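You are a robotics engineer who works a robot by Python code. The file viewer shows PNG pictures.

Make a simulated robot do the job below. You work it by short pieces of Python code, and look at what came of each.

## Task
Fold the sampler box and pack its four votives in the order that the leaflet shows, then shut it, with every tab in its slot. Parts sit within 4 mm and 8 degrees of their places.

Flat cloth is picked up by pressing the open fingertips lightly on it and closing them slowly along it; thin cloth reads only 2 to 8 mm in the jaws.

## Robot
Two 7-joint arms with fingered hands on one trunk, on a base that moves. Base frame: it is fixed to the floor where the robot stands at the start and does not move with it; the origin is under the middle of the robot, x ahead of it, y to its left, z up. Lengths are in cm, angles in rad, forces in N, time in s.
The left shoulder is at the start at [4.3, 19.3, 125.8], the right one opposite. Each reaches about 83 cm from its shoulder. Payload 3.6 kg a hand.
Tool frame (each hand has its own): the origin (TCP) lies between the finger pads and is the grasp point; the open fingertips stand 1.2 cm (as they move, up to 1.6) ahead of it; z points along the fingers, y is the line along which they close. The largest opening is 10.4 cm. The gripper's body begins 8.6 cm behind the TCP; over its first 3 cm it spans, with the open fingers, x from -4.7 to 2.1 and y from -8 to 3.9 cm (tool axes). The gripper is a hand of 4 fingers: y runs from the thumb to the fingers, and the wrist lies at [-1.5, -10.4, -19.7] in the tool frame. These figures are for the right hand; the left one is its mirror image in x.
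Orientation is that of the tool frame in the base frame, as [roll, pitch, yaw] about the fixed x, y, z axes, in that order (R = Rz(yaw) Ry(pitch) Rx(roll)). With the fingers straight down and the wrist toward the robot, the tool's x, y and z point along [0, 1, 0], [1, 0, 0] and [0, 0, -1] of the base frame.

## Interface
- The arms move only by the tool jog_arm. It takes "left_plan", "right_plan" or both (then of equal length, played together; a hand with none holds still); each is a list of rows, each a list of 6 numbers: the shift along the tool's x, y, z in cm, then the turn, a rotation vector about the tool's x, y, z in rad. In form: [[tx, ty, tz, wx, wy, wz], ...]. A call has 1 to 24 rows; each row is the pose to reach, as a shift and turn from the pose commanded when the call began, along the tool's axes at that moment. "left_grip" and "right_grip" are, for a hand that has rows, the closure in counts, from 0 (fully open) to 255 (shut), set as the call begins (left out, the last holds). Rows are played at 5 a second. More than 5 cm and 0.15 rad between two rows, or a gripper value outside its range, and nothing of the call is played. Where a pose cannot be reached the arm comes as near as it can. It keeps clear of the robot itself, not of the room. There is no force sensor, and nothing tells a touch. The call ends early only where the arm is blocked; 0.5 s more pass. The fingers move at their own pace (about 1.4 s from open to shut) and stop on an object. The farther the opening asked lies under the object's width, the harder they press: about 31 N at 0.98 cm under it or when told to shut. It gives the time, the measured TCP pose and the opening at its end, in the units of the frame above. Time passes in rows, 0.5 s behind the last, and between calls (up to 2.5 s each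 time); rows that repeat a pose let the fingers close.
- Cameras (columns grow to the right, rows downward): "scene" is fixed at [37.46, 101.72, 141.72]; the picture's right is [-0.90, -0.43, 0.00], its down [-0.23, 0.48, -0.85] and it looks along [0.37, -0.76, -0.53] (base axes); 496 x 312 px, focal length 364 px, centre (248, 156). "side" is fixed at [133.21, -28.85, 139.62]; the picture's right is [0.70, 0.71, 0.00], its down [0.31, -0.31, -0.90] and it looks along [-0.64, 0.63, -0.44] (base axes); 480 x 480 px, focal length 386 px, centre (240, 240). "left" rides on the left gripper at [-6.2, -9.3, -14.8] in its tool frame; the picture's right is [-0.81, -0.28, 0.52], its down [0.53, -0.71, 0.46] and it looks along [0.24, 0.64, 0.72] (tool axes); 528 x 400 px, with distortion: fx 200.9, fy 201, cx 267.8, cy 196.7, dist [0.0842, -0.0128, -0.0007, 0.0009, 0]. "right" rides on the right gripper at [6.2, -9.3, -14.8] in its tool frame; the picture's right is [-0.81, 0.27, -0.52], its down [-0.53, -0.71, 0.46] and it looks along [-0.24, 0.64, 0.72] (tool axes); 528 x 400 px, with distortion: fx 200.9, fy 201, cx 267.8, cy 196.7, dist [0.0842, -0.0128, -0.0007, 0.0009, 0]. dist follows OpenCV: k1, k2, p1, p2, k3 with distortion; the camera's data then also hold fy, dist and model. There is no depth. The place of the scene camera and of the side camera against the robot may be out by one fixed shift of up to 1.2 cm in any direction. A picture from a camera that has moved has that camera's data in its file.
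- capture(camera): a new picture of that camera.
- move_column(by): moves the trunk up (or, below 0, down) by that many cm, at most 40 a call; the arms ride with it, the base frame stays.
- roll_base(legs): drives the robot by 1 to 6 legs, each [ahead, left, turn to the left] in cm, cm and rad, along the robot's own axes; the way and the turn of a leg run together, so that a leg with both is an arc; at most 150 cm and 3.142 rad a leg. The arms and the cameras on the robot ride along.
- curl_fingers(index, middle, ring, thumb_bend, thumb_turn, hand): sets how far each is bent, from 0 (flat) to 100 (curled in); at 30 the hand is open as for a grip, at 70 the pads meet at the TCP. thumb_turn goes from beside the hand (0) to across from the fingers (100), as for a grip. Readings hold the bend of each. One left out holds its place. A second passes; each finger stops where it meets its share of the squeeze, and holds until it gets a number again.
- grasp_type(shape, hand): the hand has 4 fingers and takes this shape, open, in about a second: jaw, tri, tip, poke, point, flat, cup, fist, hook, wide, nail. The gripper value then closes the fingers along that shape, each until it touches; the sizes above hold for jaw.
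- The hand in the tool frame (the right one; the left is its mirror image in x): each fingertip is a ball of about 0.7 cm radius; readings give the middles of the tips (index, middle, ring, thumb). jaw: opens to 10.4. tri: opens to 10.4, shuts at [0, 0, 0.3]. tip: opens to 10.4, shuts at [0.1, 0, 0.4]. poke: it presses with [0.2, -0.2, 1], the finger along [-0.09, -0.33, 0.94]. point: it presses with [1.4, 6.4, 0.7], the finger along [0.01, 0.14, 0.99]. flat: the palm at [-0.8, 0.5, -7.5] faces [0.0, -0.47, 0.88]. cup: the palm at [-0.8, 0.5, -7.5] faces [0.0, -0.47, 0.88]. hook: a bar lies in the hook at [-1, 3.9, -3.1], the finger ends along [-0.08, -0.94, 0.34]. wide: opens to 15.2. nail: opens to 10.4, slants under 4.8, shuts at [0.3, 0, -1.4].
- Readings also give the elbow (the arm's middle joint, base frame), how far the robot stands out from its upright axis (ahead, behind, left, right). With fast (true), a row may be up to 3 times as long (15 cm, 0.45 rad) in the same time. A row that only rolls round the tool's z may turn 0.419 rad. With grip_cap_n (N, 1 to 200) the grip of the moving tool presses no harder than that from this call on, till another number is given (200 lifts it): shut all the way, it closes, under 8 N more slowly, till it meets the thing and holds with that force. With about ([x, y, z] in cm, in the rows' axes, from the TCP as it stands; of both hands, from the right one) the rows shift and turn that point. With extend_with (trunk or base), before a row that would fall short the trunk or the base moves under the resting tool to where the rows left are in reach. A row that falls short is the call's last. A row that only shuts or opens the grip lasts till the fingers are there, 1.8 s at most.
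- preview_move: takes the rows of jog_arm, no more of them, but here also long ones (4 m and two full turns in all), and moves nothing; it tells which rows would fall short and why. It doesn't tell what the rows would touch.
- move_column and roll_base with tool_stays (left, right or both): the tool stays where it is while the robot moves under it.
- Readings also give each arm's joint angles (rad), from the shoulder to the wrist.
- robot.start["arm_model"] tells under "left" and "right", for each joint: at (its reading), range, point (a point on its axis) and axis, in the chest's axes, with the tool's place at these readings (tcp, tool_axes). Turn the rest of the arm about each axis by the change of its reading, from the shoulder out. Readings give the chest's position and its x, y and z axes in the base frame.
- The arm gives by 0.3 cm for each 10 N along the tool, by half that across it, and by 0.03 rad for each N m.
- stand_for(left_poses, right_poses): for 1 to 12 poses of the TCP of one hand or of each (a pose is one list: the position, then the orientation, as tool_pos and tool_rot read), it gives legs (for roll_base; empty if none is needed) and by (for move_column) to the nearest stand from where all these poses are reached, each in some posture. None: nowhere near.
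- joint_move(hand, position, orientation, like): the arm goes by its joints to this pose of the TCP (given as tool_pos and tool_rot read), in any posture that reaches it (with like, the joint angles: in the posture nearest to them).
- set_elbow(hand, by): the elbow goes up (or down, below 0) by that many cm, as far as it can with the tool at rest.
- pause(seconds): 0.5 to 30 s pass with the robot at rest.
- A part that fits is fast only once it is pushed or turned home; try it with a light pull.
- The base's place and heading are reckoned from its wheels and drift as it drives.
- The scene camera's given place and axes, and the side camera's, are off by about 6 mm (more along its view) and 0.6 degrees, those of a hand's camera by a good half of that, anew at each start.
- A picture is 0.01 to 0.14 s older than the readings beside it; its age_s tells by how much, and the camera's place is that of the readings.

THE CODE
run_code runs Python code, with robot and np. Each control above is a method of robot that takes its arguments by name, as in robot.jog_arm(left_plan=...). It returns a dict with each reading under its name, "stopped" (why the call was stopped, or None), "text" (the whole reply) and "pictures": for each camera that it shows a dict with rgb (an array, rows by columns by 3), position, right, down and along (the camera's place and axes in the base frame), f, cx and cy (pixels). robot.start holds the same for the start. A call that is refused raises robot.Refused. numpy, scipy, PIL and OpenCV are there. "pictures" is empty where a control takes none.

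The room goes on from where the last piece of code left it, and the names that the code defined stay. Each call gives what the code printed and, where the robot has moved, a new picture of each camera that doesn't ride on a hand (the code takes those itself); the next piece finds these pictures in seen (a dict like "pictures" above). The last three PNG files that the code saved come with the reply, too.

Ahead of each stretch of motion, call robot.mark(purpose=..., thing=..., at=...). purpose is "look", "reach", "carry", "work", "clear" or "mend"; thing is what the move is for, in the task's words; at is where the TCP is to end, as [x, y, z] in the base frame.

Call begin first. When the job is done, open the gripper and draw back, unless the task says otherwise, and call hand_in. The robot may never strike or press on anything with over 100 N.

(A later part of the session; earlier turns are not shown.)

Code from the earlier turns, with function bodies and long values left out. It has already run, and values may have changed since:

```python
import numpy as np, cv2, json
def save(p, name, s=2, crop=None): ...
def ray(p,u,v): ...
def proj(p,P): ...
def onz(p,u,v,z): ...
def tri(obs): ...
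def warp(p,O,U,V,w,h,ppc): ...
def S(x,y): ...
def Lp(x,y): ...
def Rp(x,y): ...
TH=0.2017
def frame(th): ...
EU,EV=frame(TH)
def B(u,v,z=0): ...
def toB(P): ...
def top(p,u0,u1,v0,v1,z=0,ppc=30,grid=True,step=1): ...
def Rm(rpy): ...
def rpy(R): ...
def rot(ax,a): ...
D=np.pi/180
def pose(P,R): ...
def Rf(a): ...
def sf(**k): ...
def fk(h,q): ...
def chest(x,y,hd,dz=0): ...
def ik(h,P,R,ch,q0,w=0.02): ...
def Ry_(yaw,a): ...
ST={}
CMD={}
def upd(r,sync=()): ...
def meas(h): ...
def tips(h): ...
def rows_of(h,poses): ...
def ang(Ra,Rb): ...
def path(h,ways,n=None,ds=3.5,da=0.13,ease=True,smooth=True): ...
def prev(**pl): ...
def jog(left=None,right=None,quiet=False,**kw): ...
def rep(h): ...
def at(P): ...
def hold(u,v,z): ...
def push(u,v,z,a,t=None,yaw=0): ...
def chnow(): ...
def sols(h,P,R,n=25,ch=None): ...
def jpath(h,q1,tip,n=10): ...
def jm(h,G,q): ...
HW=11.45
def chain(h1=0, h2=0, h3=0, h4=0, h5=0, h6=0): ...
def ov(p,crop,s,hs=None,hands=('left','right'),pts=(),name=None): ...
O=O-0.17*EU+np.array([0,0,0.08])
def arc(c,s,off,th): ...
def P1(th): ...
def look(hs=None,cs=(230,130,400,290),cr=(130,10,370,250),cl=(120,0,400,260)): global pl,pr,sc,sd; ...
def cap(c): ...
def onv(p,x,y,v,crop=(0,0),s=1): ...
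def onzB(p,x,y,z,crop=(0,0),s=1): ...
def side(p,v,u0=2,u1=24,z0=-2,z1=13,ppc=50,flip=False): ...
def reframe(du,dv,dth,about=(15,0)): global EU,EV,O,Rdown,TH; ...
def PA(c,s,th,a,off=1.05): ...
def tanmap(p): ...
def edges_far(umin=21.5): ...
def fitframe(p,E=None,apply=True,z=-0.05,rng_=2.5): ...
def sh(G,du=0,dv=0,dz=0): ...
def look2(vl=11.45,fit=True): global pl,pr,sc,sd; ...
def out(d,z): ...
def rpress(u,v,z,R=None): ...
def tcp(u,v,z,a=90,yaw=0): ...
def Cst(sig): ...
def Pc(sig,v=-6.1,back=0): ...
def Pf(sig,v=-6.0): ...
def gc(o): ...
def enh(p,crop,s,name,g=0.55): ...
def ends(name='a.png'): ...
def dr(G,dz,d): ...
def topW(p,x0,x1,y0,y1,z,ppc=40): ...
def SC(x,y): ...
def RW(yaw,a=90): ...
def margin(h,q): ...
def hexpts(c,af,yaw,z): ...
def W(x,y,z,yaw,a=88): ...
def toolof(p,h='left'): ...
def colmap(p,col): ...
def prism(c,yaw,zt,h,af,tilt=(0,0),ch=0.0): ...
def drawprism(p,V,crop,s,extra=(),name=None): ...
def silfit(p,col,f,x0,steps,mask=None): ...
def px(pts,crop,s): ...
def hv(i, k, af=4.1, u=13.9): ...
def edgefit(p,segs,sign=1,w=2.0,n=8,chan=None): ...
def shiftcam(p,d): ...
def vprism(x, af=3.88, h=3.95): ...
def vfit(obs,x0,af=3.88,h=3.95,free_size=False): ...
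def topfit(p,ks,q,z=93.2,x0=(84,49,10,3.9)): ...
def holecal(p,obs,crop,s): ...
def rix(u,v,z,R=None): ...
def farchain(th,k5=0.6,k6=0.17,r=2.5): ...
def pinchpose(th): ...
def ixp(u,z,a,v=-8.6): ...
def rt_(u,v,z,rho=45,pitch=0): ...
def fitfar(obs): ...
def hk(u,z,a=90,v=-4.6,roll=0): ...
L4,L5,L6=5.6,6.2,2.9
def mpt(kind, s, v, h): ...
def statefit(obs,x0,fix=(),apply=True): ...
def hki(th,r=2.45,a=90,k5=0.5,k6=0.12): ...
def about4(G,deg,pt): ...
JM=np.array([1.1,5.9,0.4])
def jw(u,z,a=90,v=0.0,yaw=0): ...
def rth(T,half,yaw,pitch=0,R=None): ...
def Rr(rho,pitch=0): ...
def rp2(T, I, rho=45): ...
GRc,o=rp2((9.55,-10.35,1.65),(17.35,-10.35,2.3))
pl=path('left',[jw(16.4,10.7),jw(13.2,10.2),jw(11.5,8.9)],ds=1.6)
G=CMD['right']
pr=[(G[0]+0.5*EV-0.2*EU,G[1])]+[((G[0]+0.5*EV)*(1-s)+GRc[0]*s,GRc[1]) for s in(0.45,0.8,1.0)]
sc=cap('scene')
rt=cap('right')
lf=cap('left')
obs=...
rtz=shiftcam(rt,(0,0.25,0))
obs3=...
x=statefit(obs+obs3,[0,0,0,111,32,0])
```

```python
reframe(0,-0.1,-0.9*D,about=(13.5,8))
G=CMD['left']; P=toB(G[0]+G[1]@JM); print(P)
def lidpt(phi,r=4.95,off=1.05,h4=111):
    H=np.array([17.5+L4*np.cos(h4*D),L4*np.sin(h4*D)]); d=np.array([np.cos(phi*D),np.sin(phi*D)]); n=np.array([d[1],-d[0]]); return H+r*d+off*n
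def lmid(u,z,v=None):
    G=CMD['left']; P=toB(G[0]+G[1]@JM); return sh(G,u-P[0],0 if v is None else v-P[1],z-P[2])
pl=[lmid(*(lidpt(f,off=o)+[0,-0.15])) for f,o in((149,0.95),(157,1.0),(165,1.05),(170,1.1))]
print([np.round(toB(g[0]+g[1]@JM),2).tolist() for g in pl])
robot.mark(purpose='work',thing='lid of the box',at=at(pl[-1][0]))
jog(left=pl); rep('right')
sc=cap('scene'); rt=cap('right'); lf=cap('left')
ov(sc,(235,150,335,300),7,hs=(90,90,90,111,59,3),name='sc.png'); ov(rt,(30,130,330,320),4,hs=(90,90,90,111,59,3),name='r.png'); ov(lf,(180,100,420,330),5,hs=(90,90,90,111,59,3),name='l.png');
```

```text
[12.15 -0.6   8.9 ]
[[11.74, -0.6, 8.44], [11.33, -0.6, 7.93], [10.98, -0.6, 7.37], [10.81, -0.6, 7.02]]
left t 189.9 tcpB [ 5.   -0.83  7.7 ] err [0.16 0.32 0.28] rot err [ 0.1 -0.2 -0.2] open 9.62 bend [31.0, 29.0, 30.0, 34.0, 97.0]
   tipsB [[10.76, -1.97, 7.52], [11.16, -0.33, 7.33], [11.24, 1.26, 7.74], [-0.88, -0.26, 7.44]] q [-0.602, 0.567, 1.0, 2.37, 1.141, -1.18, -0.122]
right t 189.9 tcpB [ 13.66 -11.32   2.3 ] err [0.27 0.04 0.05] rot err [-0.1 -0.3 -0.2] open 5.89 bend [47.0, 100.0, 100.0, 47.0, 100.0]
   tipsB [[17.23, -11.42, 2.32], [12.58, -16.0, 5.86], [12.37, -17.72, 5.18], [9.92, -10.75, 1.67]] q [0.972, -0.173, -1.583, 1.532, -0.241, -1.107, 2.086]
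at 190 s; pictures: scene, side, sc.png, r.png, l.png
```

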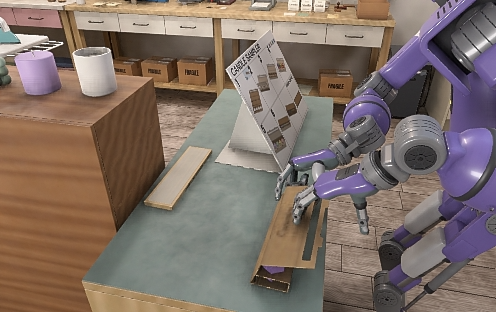

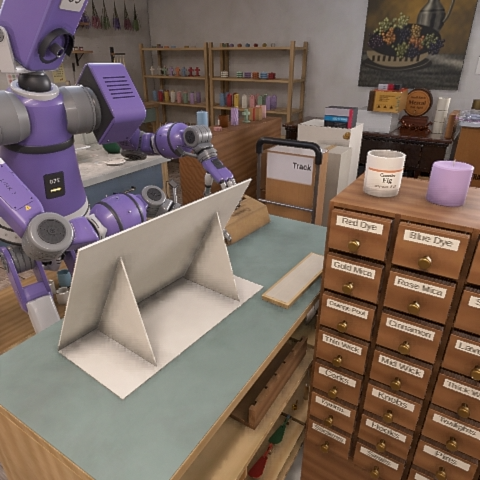

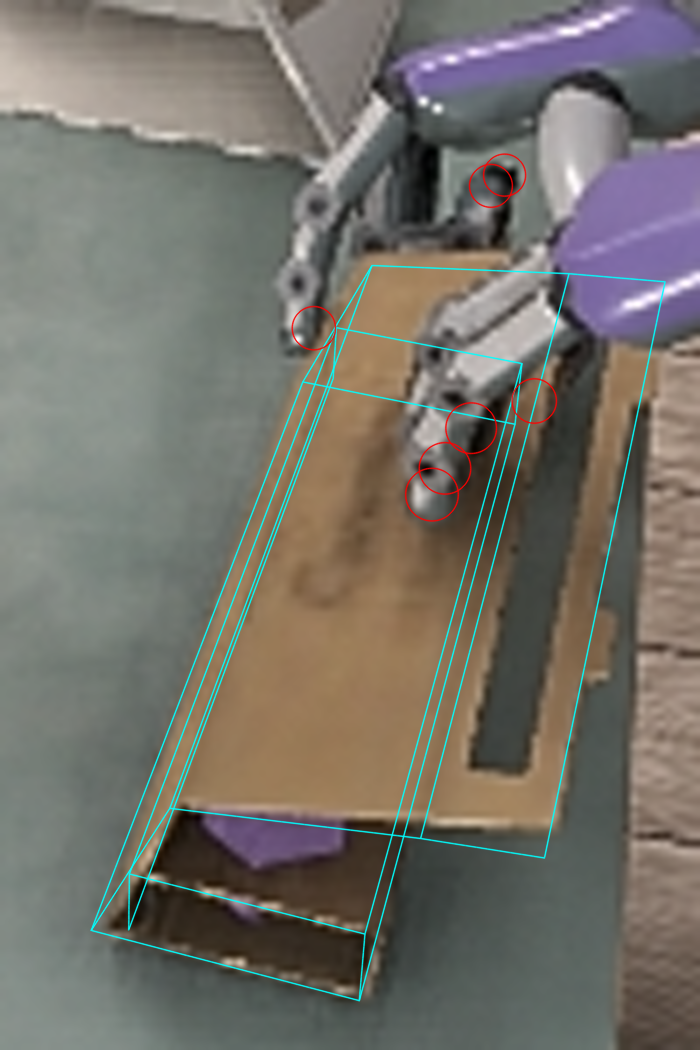

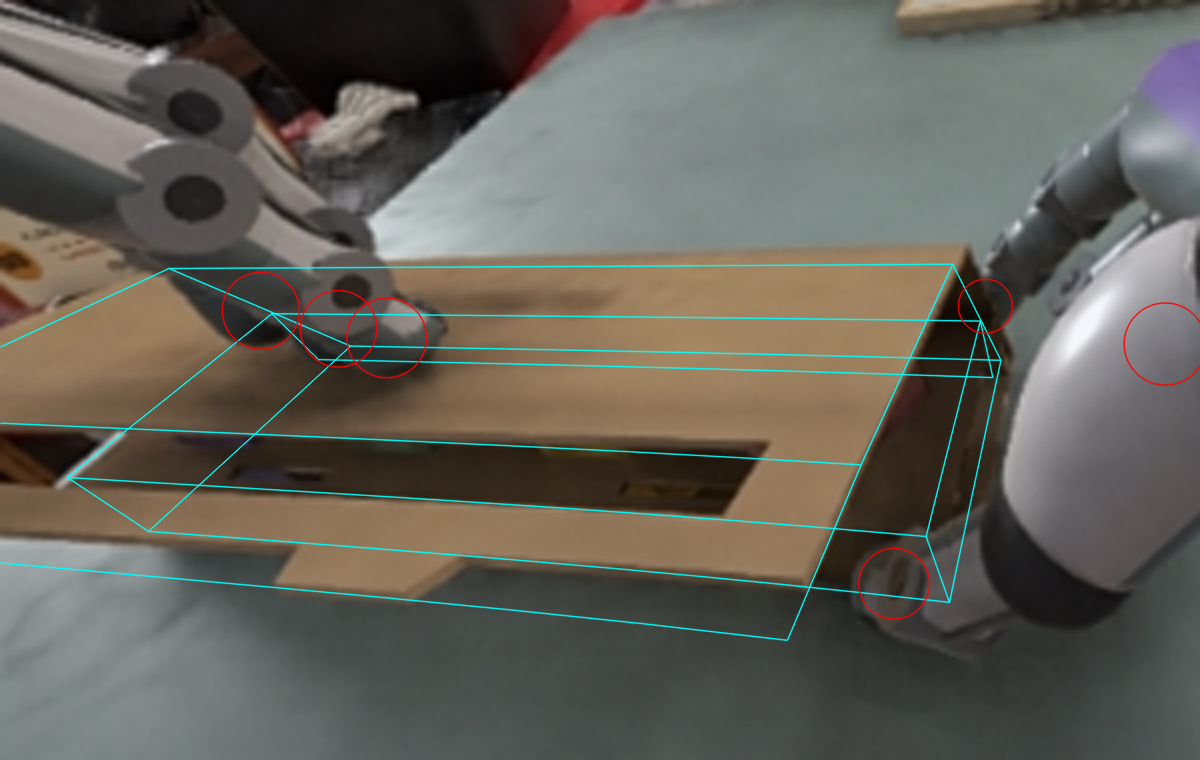

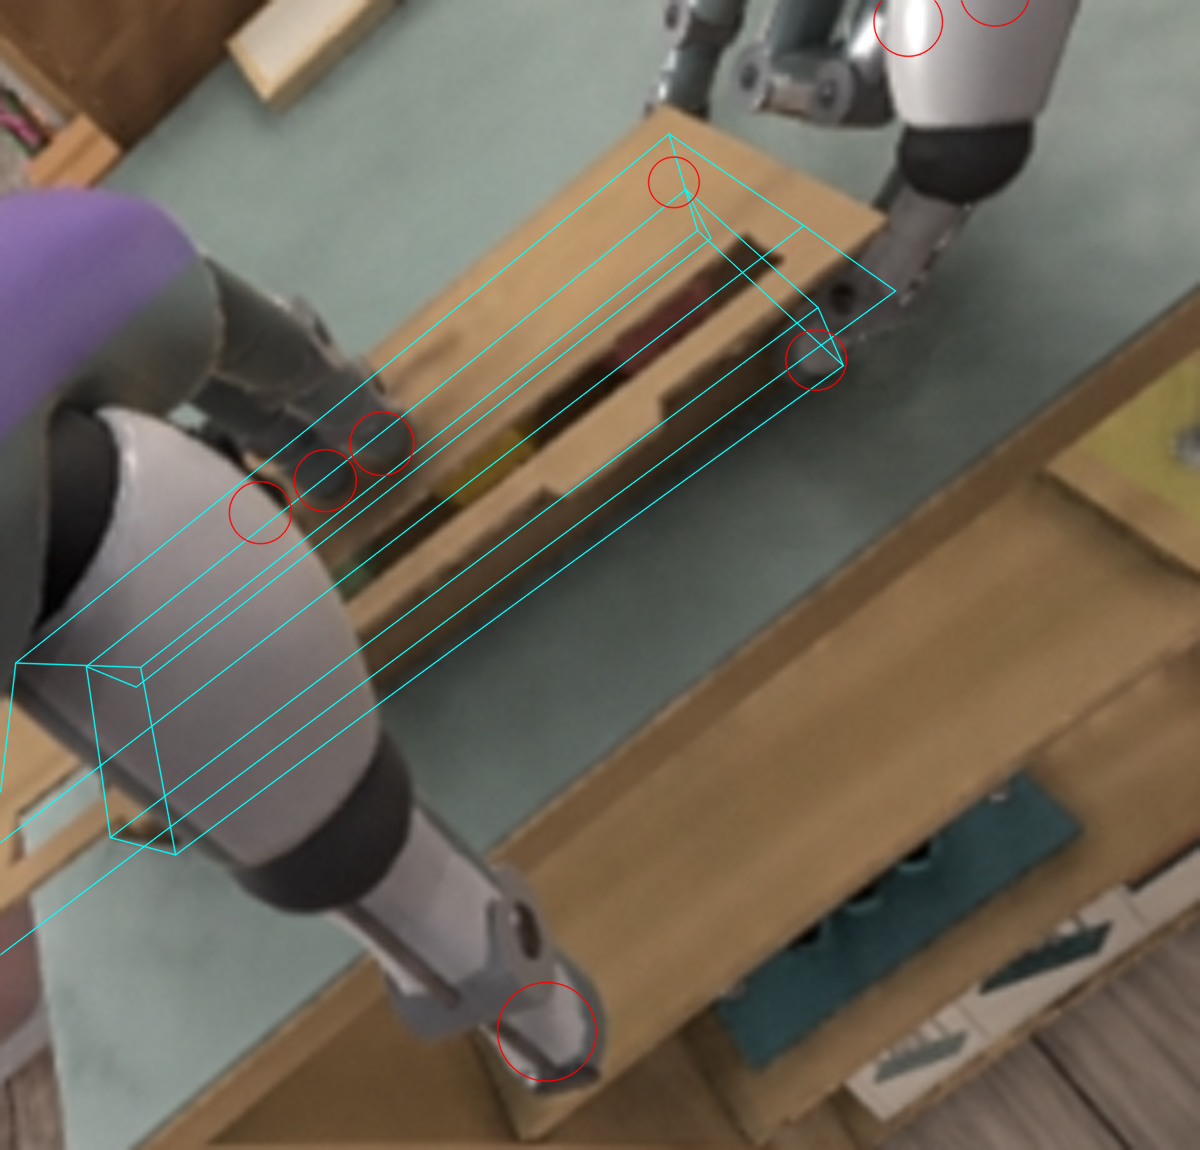

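```python
print(O,TH)
sc=cap('scene'); sd=cap('side'); lf=cap('left'); rt=cap('right')
from PIL import Image
Image.fromarray(sc['rgb']).resize((992,624),Image.LANCZOS).save('a.png')
Image.fromarray(rt['rgb']).resize((1056,800),Image.LANCZOS).save('b.png')
Image.fromarray(lf['rgb']).resize((1056,800),Image.LANCZOS).save('c.png')
```

```text
[40.37 48.95 87.98] 0.14053374185474107
at 193 s; pictures: a.png, b.png, c.png
```

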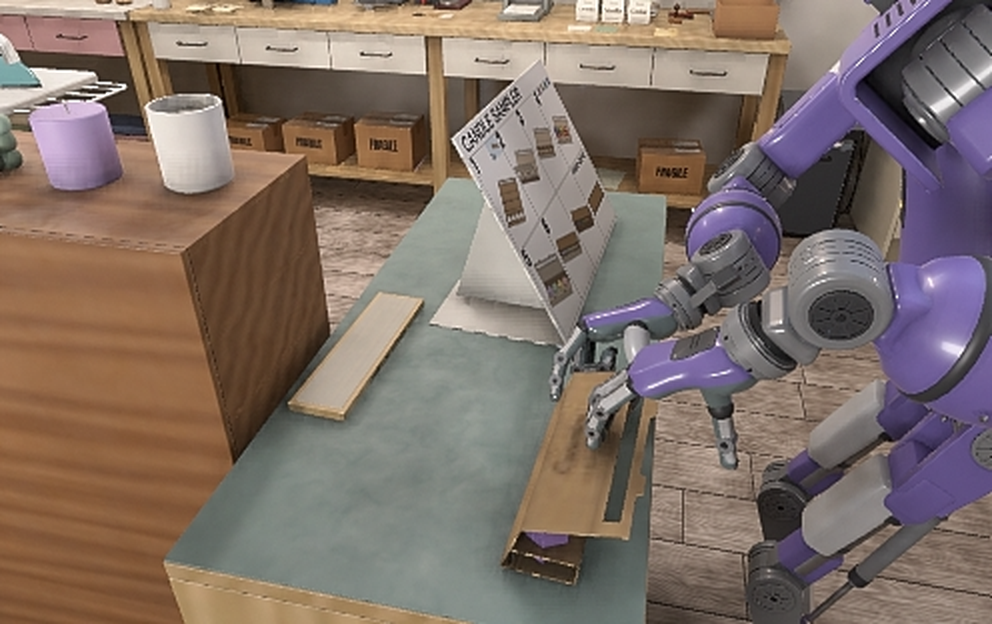

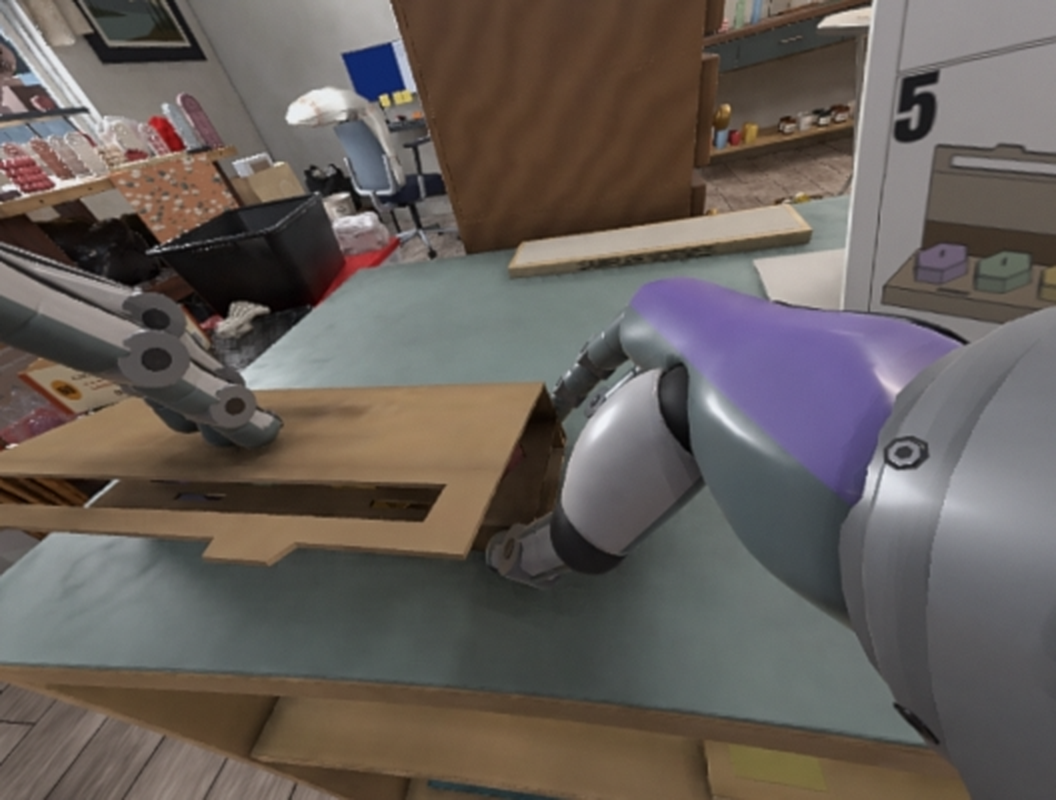

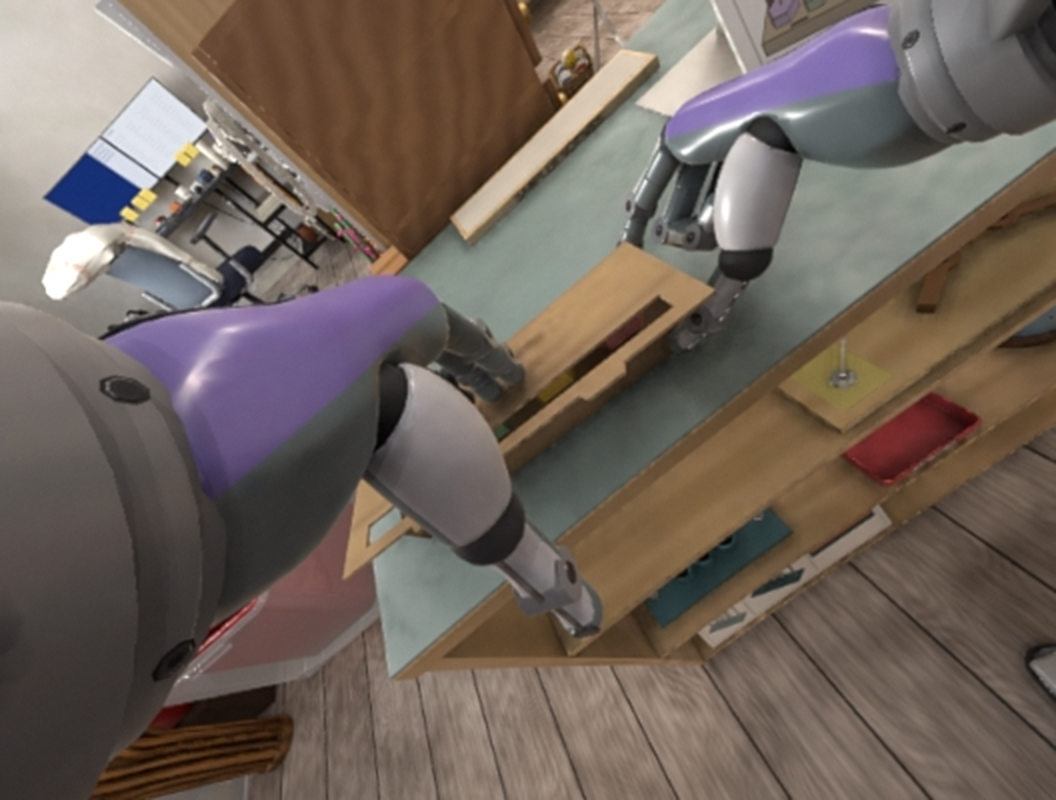

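```python
rep('left'); rep('right')
ov(sc,(230,160,380,305),7,hs=(90,90,90,111,55,0),name='a.png')
ov(shiftcam(rt,(0,0.25,0)),(0,140,340,330),3,hs=(90,90,90,111,55,0),name='b.png')
Image.fromarray(sd['rgb']).resize((960,960),Image.LANCZOS).save('c.png')
print(np.round(chain(90,90,90,111,55,0),2), L4,L5,L6,HW)
print({k:v for k,v in ST.items()})
```

```text
left t 189.9 tcpB [ 5.   -0.83  7.7 ] err [0.16 0.32 0.28] rot err [ 0.1 -0.2 -0.2] open 9.62 bend [31.0, 29.0, 30.0, 34.0, 97.0]
   tipsB [[10.76, -1.97, 7.52], [11.16, -0.33, 7.33], [11.24, 1.26, 7.74], [-0.88, -0.26, 7.44]] q [-0.602, 0.567, 1.0, 2.37, 1.141, -1.18, -0.122]
right t 189.9 tcpB [ 13.66 -11.32   2.3 ] err [0.27 0.04 0.05] rot err [-0.1 -0.3 -0.2] open 5.89 bend [47.0, 100.0, 100.0, 47.0, 100.0]
   tipsB [[17.23, -11.42, 2.32], [12.58, -16.0, 5.86], [12.37, -17.72, 5.18], [9.92, -10.75, 1.67]] q [0.972, -0.173, -1.583, 1.532, -0.241, -1.107, 2.086]
[[16.5   0.4 ]
 [16.5   2.5 ]
 [10.5   2.5 ]
 [10.5   0.  ]
 [17.5   0.  ]
 [15.49  5.23]
 [ 9.48  6.73]
 [ 6.66  7.43]] 5.6 6.2 2.9 11.45
{'stopped': None, 'time': 189.9, 'left_tool_pos': [45.43, 48.83, 95.68], 'left_tool_rot': [3.138, -0.002, 1.615], 'left_opening': 9.62, 'left_shape': 'jaw', 'left_bend': [31.0, 29.0, 30.0, 34.0, 97.0], 'left_fingertips': [[-0.58, 5.85, 0.2], [1.09, 6.09, 0.39], [2.68, 6.01, -0.01], [0.0, -5.9, 0.24]], 'left_joint angles': [-0.602, 0.567, 1.0, 2.37, 1.141, -1.18, -0.122], 'left_elbow': [7.13, 42.88, 109.58], 'right_tool_pos': [55.48, 39.65, 90.28], 'right_tool_rot': [3.017, -0.78, 1.702], 'right_opening': 5.89, 'right_shape': 'tip', 'right_bend': [47.0, 100.0, 100.0, 47.0, 100.0], 'right_fingertips': [[-0.03, 3.55, 0.38], [-0.83, -0.31, -5.91], [-2.53, -0.41, -6.66], [-0.06, -3.82, 0.35]], 'right_joint angles': [0.972, -0.173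, -1.583, 1.532, -0.241, -1.107, 2.086], 'right_elbow': [46.9, -4.88, 101.62], 'trunk travel left (down, up)': [-48.2, 5.4], 'robot x, y, heading': [23.64, 5.29, 0.047], 'stands out': [38.5, 26.0, 49.5, 26.0], 'chest position': [26.09, 5.41, 126.36], 'chest axes': [[0.9473, 0.0428, -0.3173], [-0.0451, 0.999, 0.0], [0.317, 0.0143, 0.9483]], "left joints allow a turn about the tool's z of": [3.665, -0.349], "right joints allow a turn about the tool's z of": [0.524, -3.142]}
at 193 s; pictures: a.png, b.png, c.png
```

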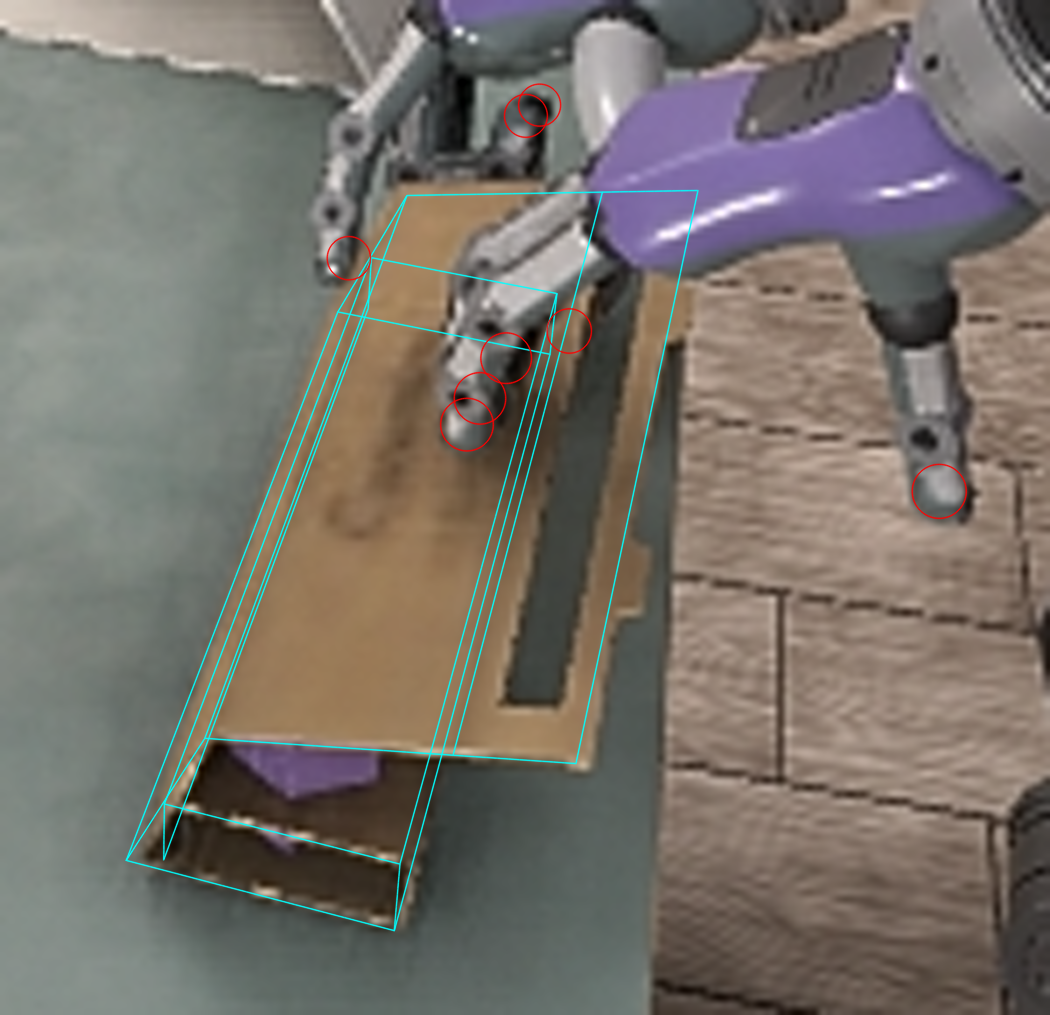

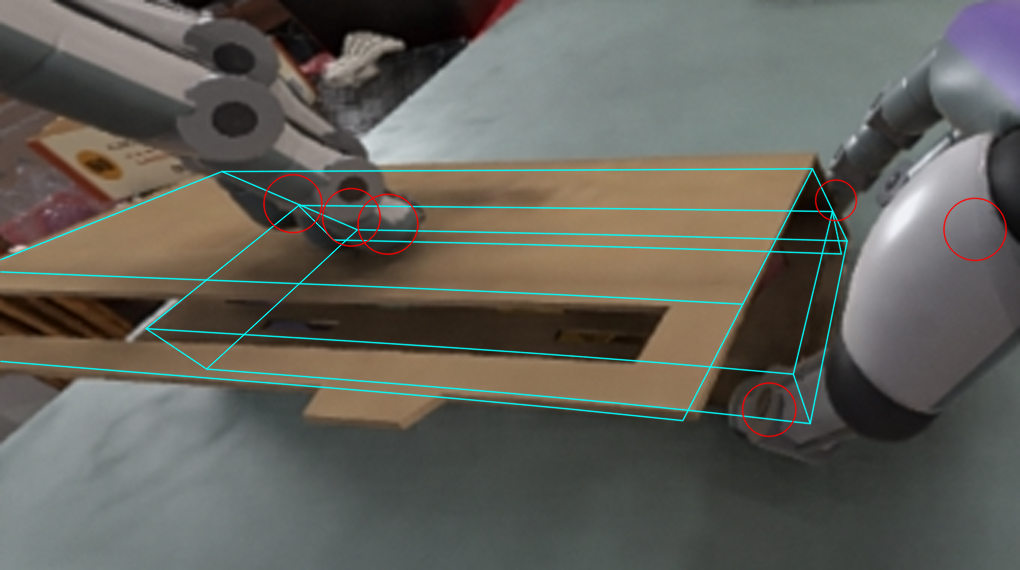

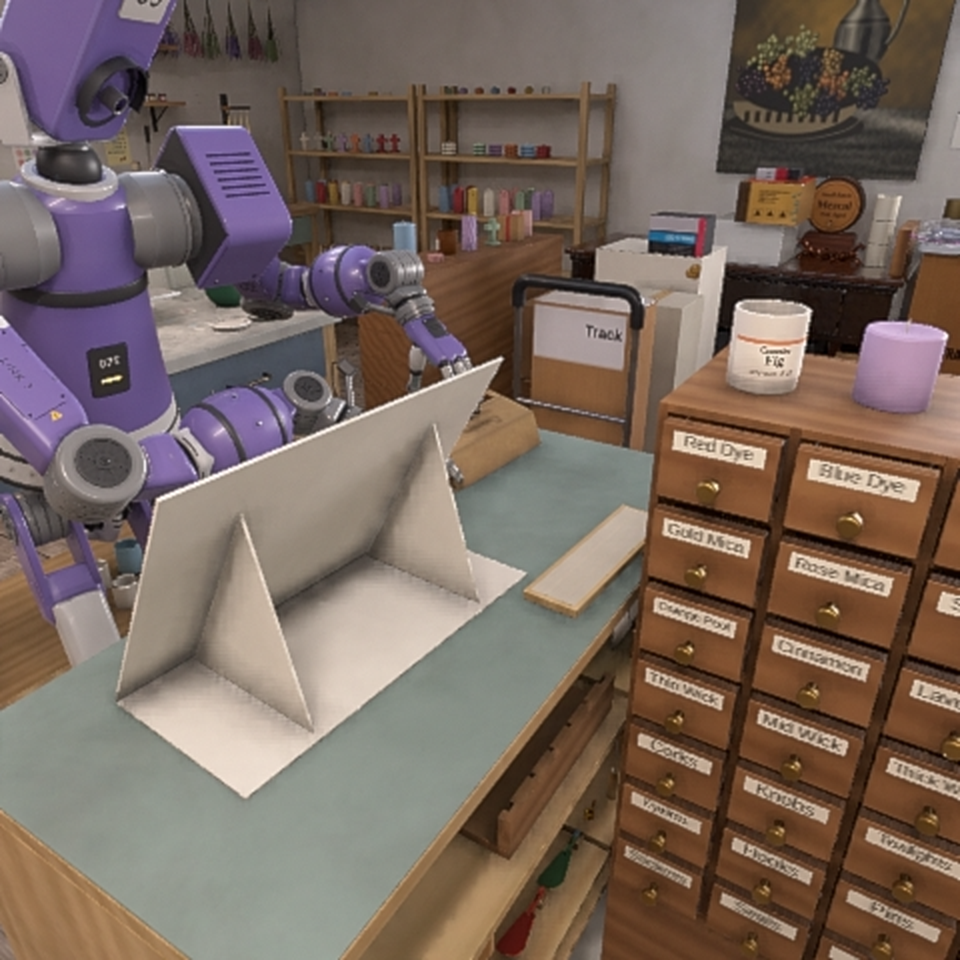

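```python
enh(sc,(240,255,330,305),12,'a.png',0.6)
enh(rt,(90,170,330,310),5,'b.png',0.6)
enh(lf,(160,100,400,300),5,'c.png',0.7)
```

```text
at 193 s; pictures: a.png, b.png, c.png
```

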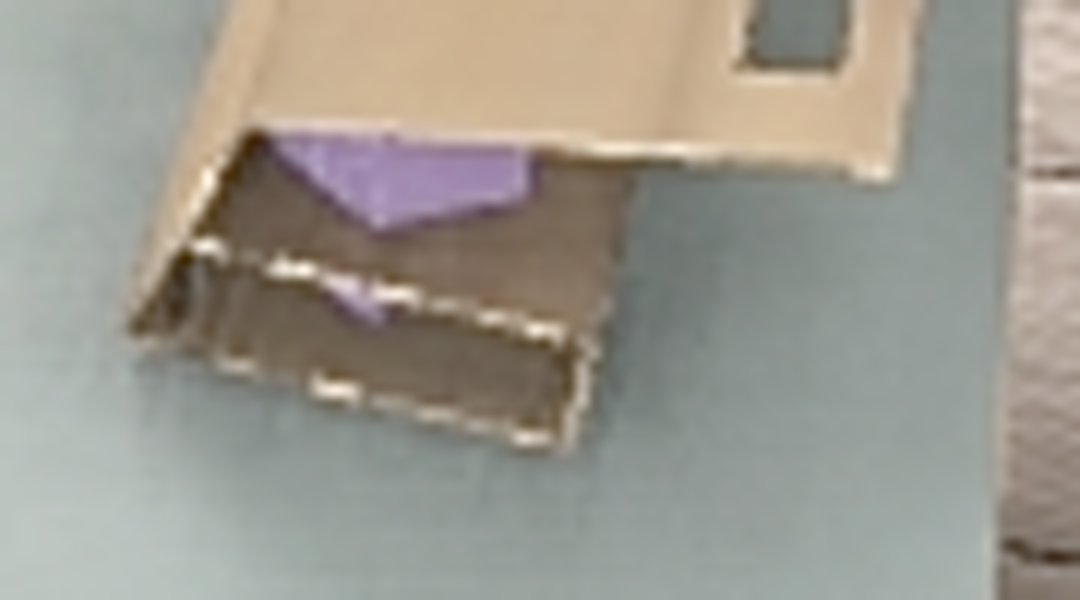

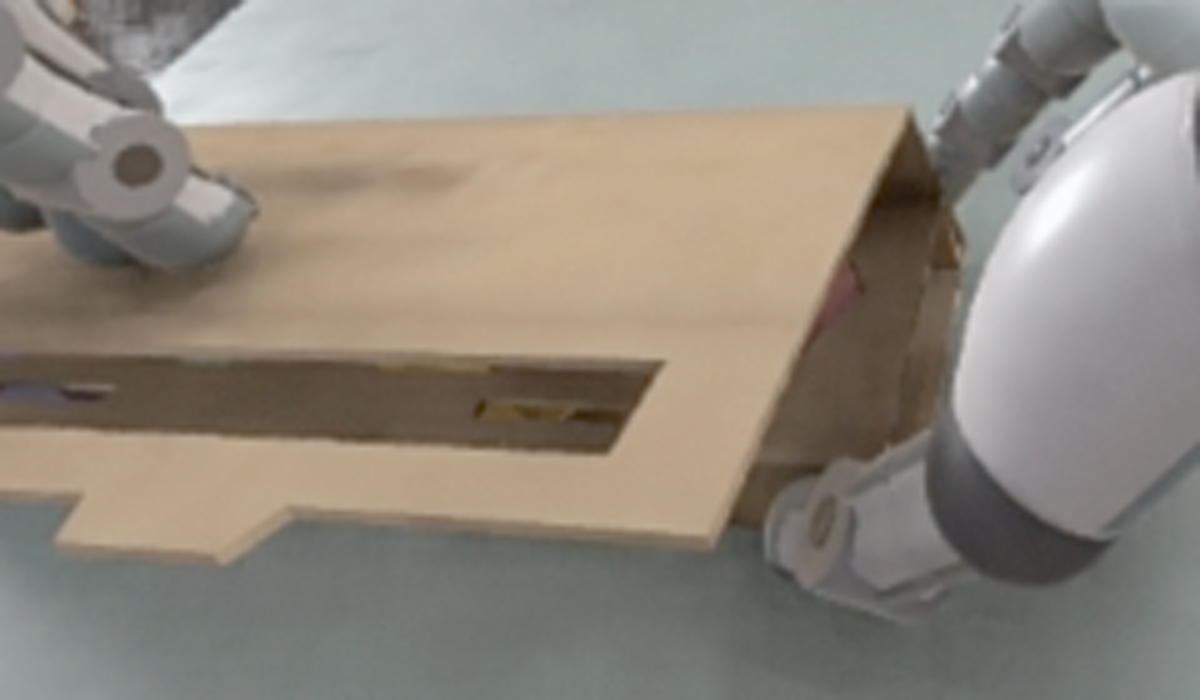

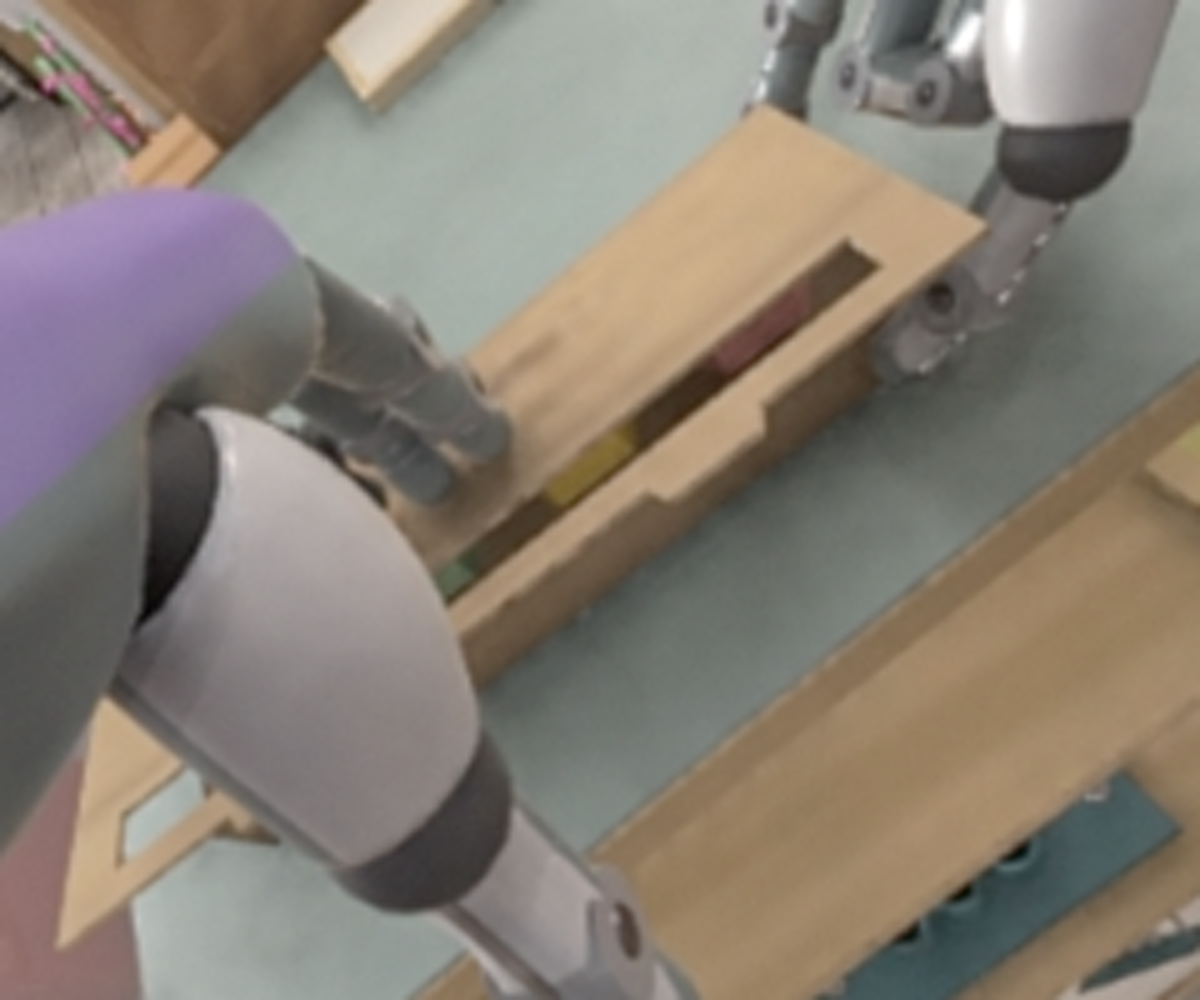

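```python
osc=(sc,(240,255),12,[(('t',(10.35,0),11.45),(568,443)),(('t',(10.35,2.47),11.45),(592,338)),(('t',(17.5,0),11.45),(130,338)),((4,5.6,11.45),(245,125)),((6,2.9,11.45),(892,178)),((6,0.35,9.9),(738,70)),((6,2.05,9.9),(838,73))])
ort=lambda p:(p,(90,170),5,[((4,5.6,-11.45),(908,105)),((6,2.9,-11.45),(712,543)),((6,0.35,-9.9),(665,361)),((6,2.05,-9.9),(608,454)),(('t',(17.5,0),-11.45),(966,250))])
olf=lambda p:(p,(160,100),5,[((4,5.6,-11.45),(762,104)),((6,2.9,-11.45),(988,230)),((6,0.35,-9.9),(848,239)),((6,2.05,-9.9),(880,265)),((6,2.9,11.45),(58,948)),((6,2.05,9.9),(118,866)),((6,0.35,9.9),(124,815))])
statefit([osc,ort(shiftcam(rt,(0,0.25,0))),olf(shiftcam(lf,(-0.15,0,-0.35)))],[0,0,0,111,55,0],apply=False)
statefit([osc,ort(rt),olf(lf)],[0,0,0,111,55,0],apply=False)
statefit([ort(rt),olf(lf)],[0,0,0,111,55,0],apply=False)
statefit([osc],[0,0,0,111,55,0],apply=False)
```

```text
[ -0.18  -0.15   0.9  109.13  57.62   0.13] [ 2.1  0.8  1.   0.2 -0.8 -0.2  0.1 -0.5 -0.5 -1.4 -1.6 -0.5  0.2 -0.1
  0.7  3.4  1.3 -0.1  3.1  0.2  1.6  2.4 -0.1  0.3 -0.6  1.7 -2.  -0.
 -3.3  0.6 -0.9  1.5 -1.7  0.2 -1.7  1.  -1.  -1.5]
[ -0.18  -0.28   0.87 108.33  57.8    1.29] [ 2.2  0.2  1.1 -0.5 -0.6 -0.8 -0.2 -1.3 -0.9 -2.4 -2.  -1.5 -0.2 -1.1
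 -0.5  2.7 -0.8 -2.7  1.4 -1.9 -0.3  0.1 -1.2  0.3  1.6  3.1  0.5  1.5
 -1.   1.7  1.6  2.8  1.6  0.4  1.4  1.3  1.7 -1.2]
[ -0.41  -0.33   0.74 105.91  60.33   0.97] [-0.1  2.3 -0.8 -2.7  1.4 -2.1 -0.3 -0.1 -1.   2.   1.8  2.5  0.9  0.9
 -0.7  1.2  1.9  2.3  1.2 -0.   1.1  0.9  1.5 -1.6]
[ -0.02  -0.17   0.98 111.49  55.36   2.67] [ 1.3  0.5  0.1 -0.2 -1.5 -0.4  0.5 -0.1  0.  -0.5 -1.2 -0.   0.7  0.6]
at 193 s; pictures: none, as the robot has not moved
```

```python
reframe(-0.15,-0.18,0.9*D,about=(13.5,0))
rep('left'); rep('right')
def hinge(h4,lid):
    H5=np.array([17.5+L4*np.cos(h4*D),L4*np.sin(h4*D)]); H6=H5+L5*np.array([np.cos(lid*D),np.sin(lid*D)]); return H5,H6
H5,H6=hinge(110,167); E=H6+2.9*np.array([np.cos(167*D),np.sin(167*D)]); print(H5,H6,E)
G0=CMD['right']
W1=sh(G0,0,-2.0,0.6)
W2,o2=rp2((5.8,-13.2,9.0),(17.1,-13.2,5.6))
W3,o3=rp2((5.85,-10.6,8.85),(17.1,-10.6,5.2))
print(o2,o3)
ps=[G0,G0]+path('right',[W1,W2,W3],ds=2.2,da=0.1)
print(len(ps))
for P,R in ps:
    print(np.round(toB(P+R@np.array([0,-6,0.2])),1),np.round(toB(P+R@np.array([0,5.8,0.3])),1))
prev(right=ps)
W4,o4=rp2((9.6,-10.6,4.2),(16.8,-10.6,4.5)); prev(right=[W3,W4])
```

```text
left t 189.9 tcpB [ 5.14 -0.52  7.7 ] err [0.17 0.32 0.28] rot err [ 0.1 -0.2 -0.2] open 9.62 bend [31.0, 29.0, 30.0, 34.0, 97.0]
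   tipsB [[10.89, -1.75, 7.52], [11.31, -0.11, 7.33], [11.41, 1.48, 7.74], [-0.73, 0.14, 7.44]] q [-0.602, 0.567, 1.0, 2.37, 1.141, -1.18, -0.122]
right t 189.9 tcpB [ 13.64 -11.15   2.3 ] err [0.28 0.03 0.05] rot err [-0.1 -0.3 -0.2] open 5.89 bend [47.0, 100.0, 100.0, 47.0, 100.0]
   tipsB [[17.2, -11.3, 2.32], [12.48, -15.81, 5.86], [12.24, -17.52, 5.18], [9.9, -10.52, 1.67]] q [0.972, -0.173, -1.583, 1.532, -0.241, -1.107, 2.086]
[15.58  5.26] [9.54 6.66] [6.72 7.31]
10.35042372120595 10.377298930863295
10
[  7.4 -10.4   1.6] [ 19.1 -11.6   2.5]
[  7.4 -10.4   1.6] [ 19.1 -11.6   2.5]
[  7.4 -11.3   1.9] [ 19.1 -12.5   2.8]
[  7.2 -12.3   2.9] [ 19.  -13.4   3.4]
[  6.9 -12.7   4.3] [ 18.7 -13.5   3.9]
[  6.6 -12.9   5.8] [ 18.3 -13.4   4.4]
[  6.3 -13.1   7.4] [ 17.8 -13.3   5. ]
[  6.1 -12.9   8.6] [ 17.4 -12.9   5.3]
[  6.1 -11.7   8.9] [ 17.3 -11.6   5.3]
[  6.1 -10.7   8.9] [ 17.3 -10.6   5.2]
every row is in reach
right fingertips at the last pose, as now bent (base frame): [[57.0, 40.5, 93.8], [55.3, 35.1, 98.7], [55.3, 33.4, 98.1], [50.1, 39.3, 96.2]]
every row is in reach
right fingertips at the last pose, as now bent (base frame): [[58.9, 40.8, 92.5], [55.7, 35.1, 96.2], [55.9, 33.5, 95.5], [51.6, 39.6, 92.3]]
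at 195 s; pictures: scene, side
```

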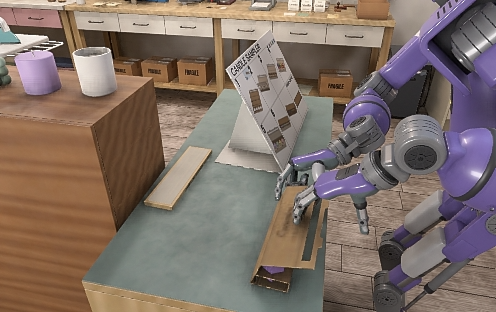

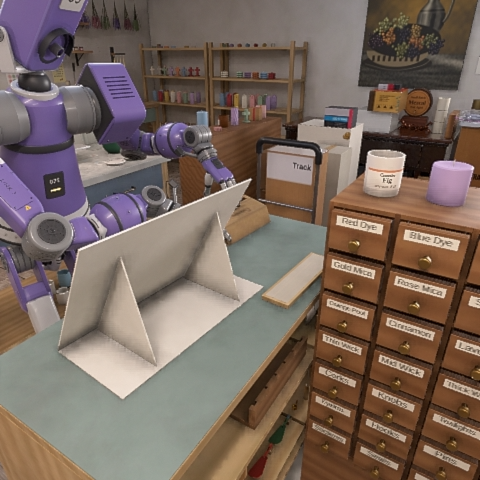

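```python
W2,o2=rp2((5.7,-12.9,8.9),(17.05,-12.9,5.5))
robot.mark(purpose='reach',thing="window flap of the sampler box",at=at(W2[0]))
ps=[G0,G0]+path('right',[W1,W2],ds=2.0,da=0.1)
jog(right=ps,right_grip=0,grip_cap_n=20)
rep('left')
sc=cap('scene'); lf=cap('left'); rt=cap('right')
ov(sc,(230,160,380,305),7,hs=(90,90,90,110,57,0),name='a.png')
ov(shiftcam(rt,(0,0.25,0)),(0,110,400,360),3,hs=(90,90,90,110,57,0),name='b.png')
ov(shiftcam(lf,(-0.15,0,-0.35)),(160,60,440,300),4,hs=(90,90,90,110,57,0),name='c.png')
```

```text
right t 201.7 tcpB [ 11.79 -13.15   7.51] err [ 0.06 -0.01  0.16] rot err [-0.2 -0.1  0.1] open 9.51 bend [31.0, 93.0, 95.0, 35.0, 98.0]
   tipsB [[17.13, -12.95, 5.8], [12.12, -17.11, 10.23], [11.8, -18.89, 9.84], [6.02, -13.07, 9.12]] q [1.239, -0.089, -1.506, 1.709, 0.438, -1.154, 2.035]
left t 201.7 tcpB [ 5.15 -0.55  7.68] err [0.18 0.29 0.26] rot err [ 0.1 -0.2 -0.2] open 9.5 bend [31.0, 30.0, 30.0, 34.0, 97.0]
   tipsB [[10.9, -1.77, 7.41], [11.17, -0.11, 7.41], [11.42, 1.44, 7.72], [-0.71, 0.11, 7.42]] q [-0.602, 0.569, 0.998, 2.368, 1.14, -1.182, -0.12]
at 202 s; pictures: scene, side, a.png, b.png, c.png
```

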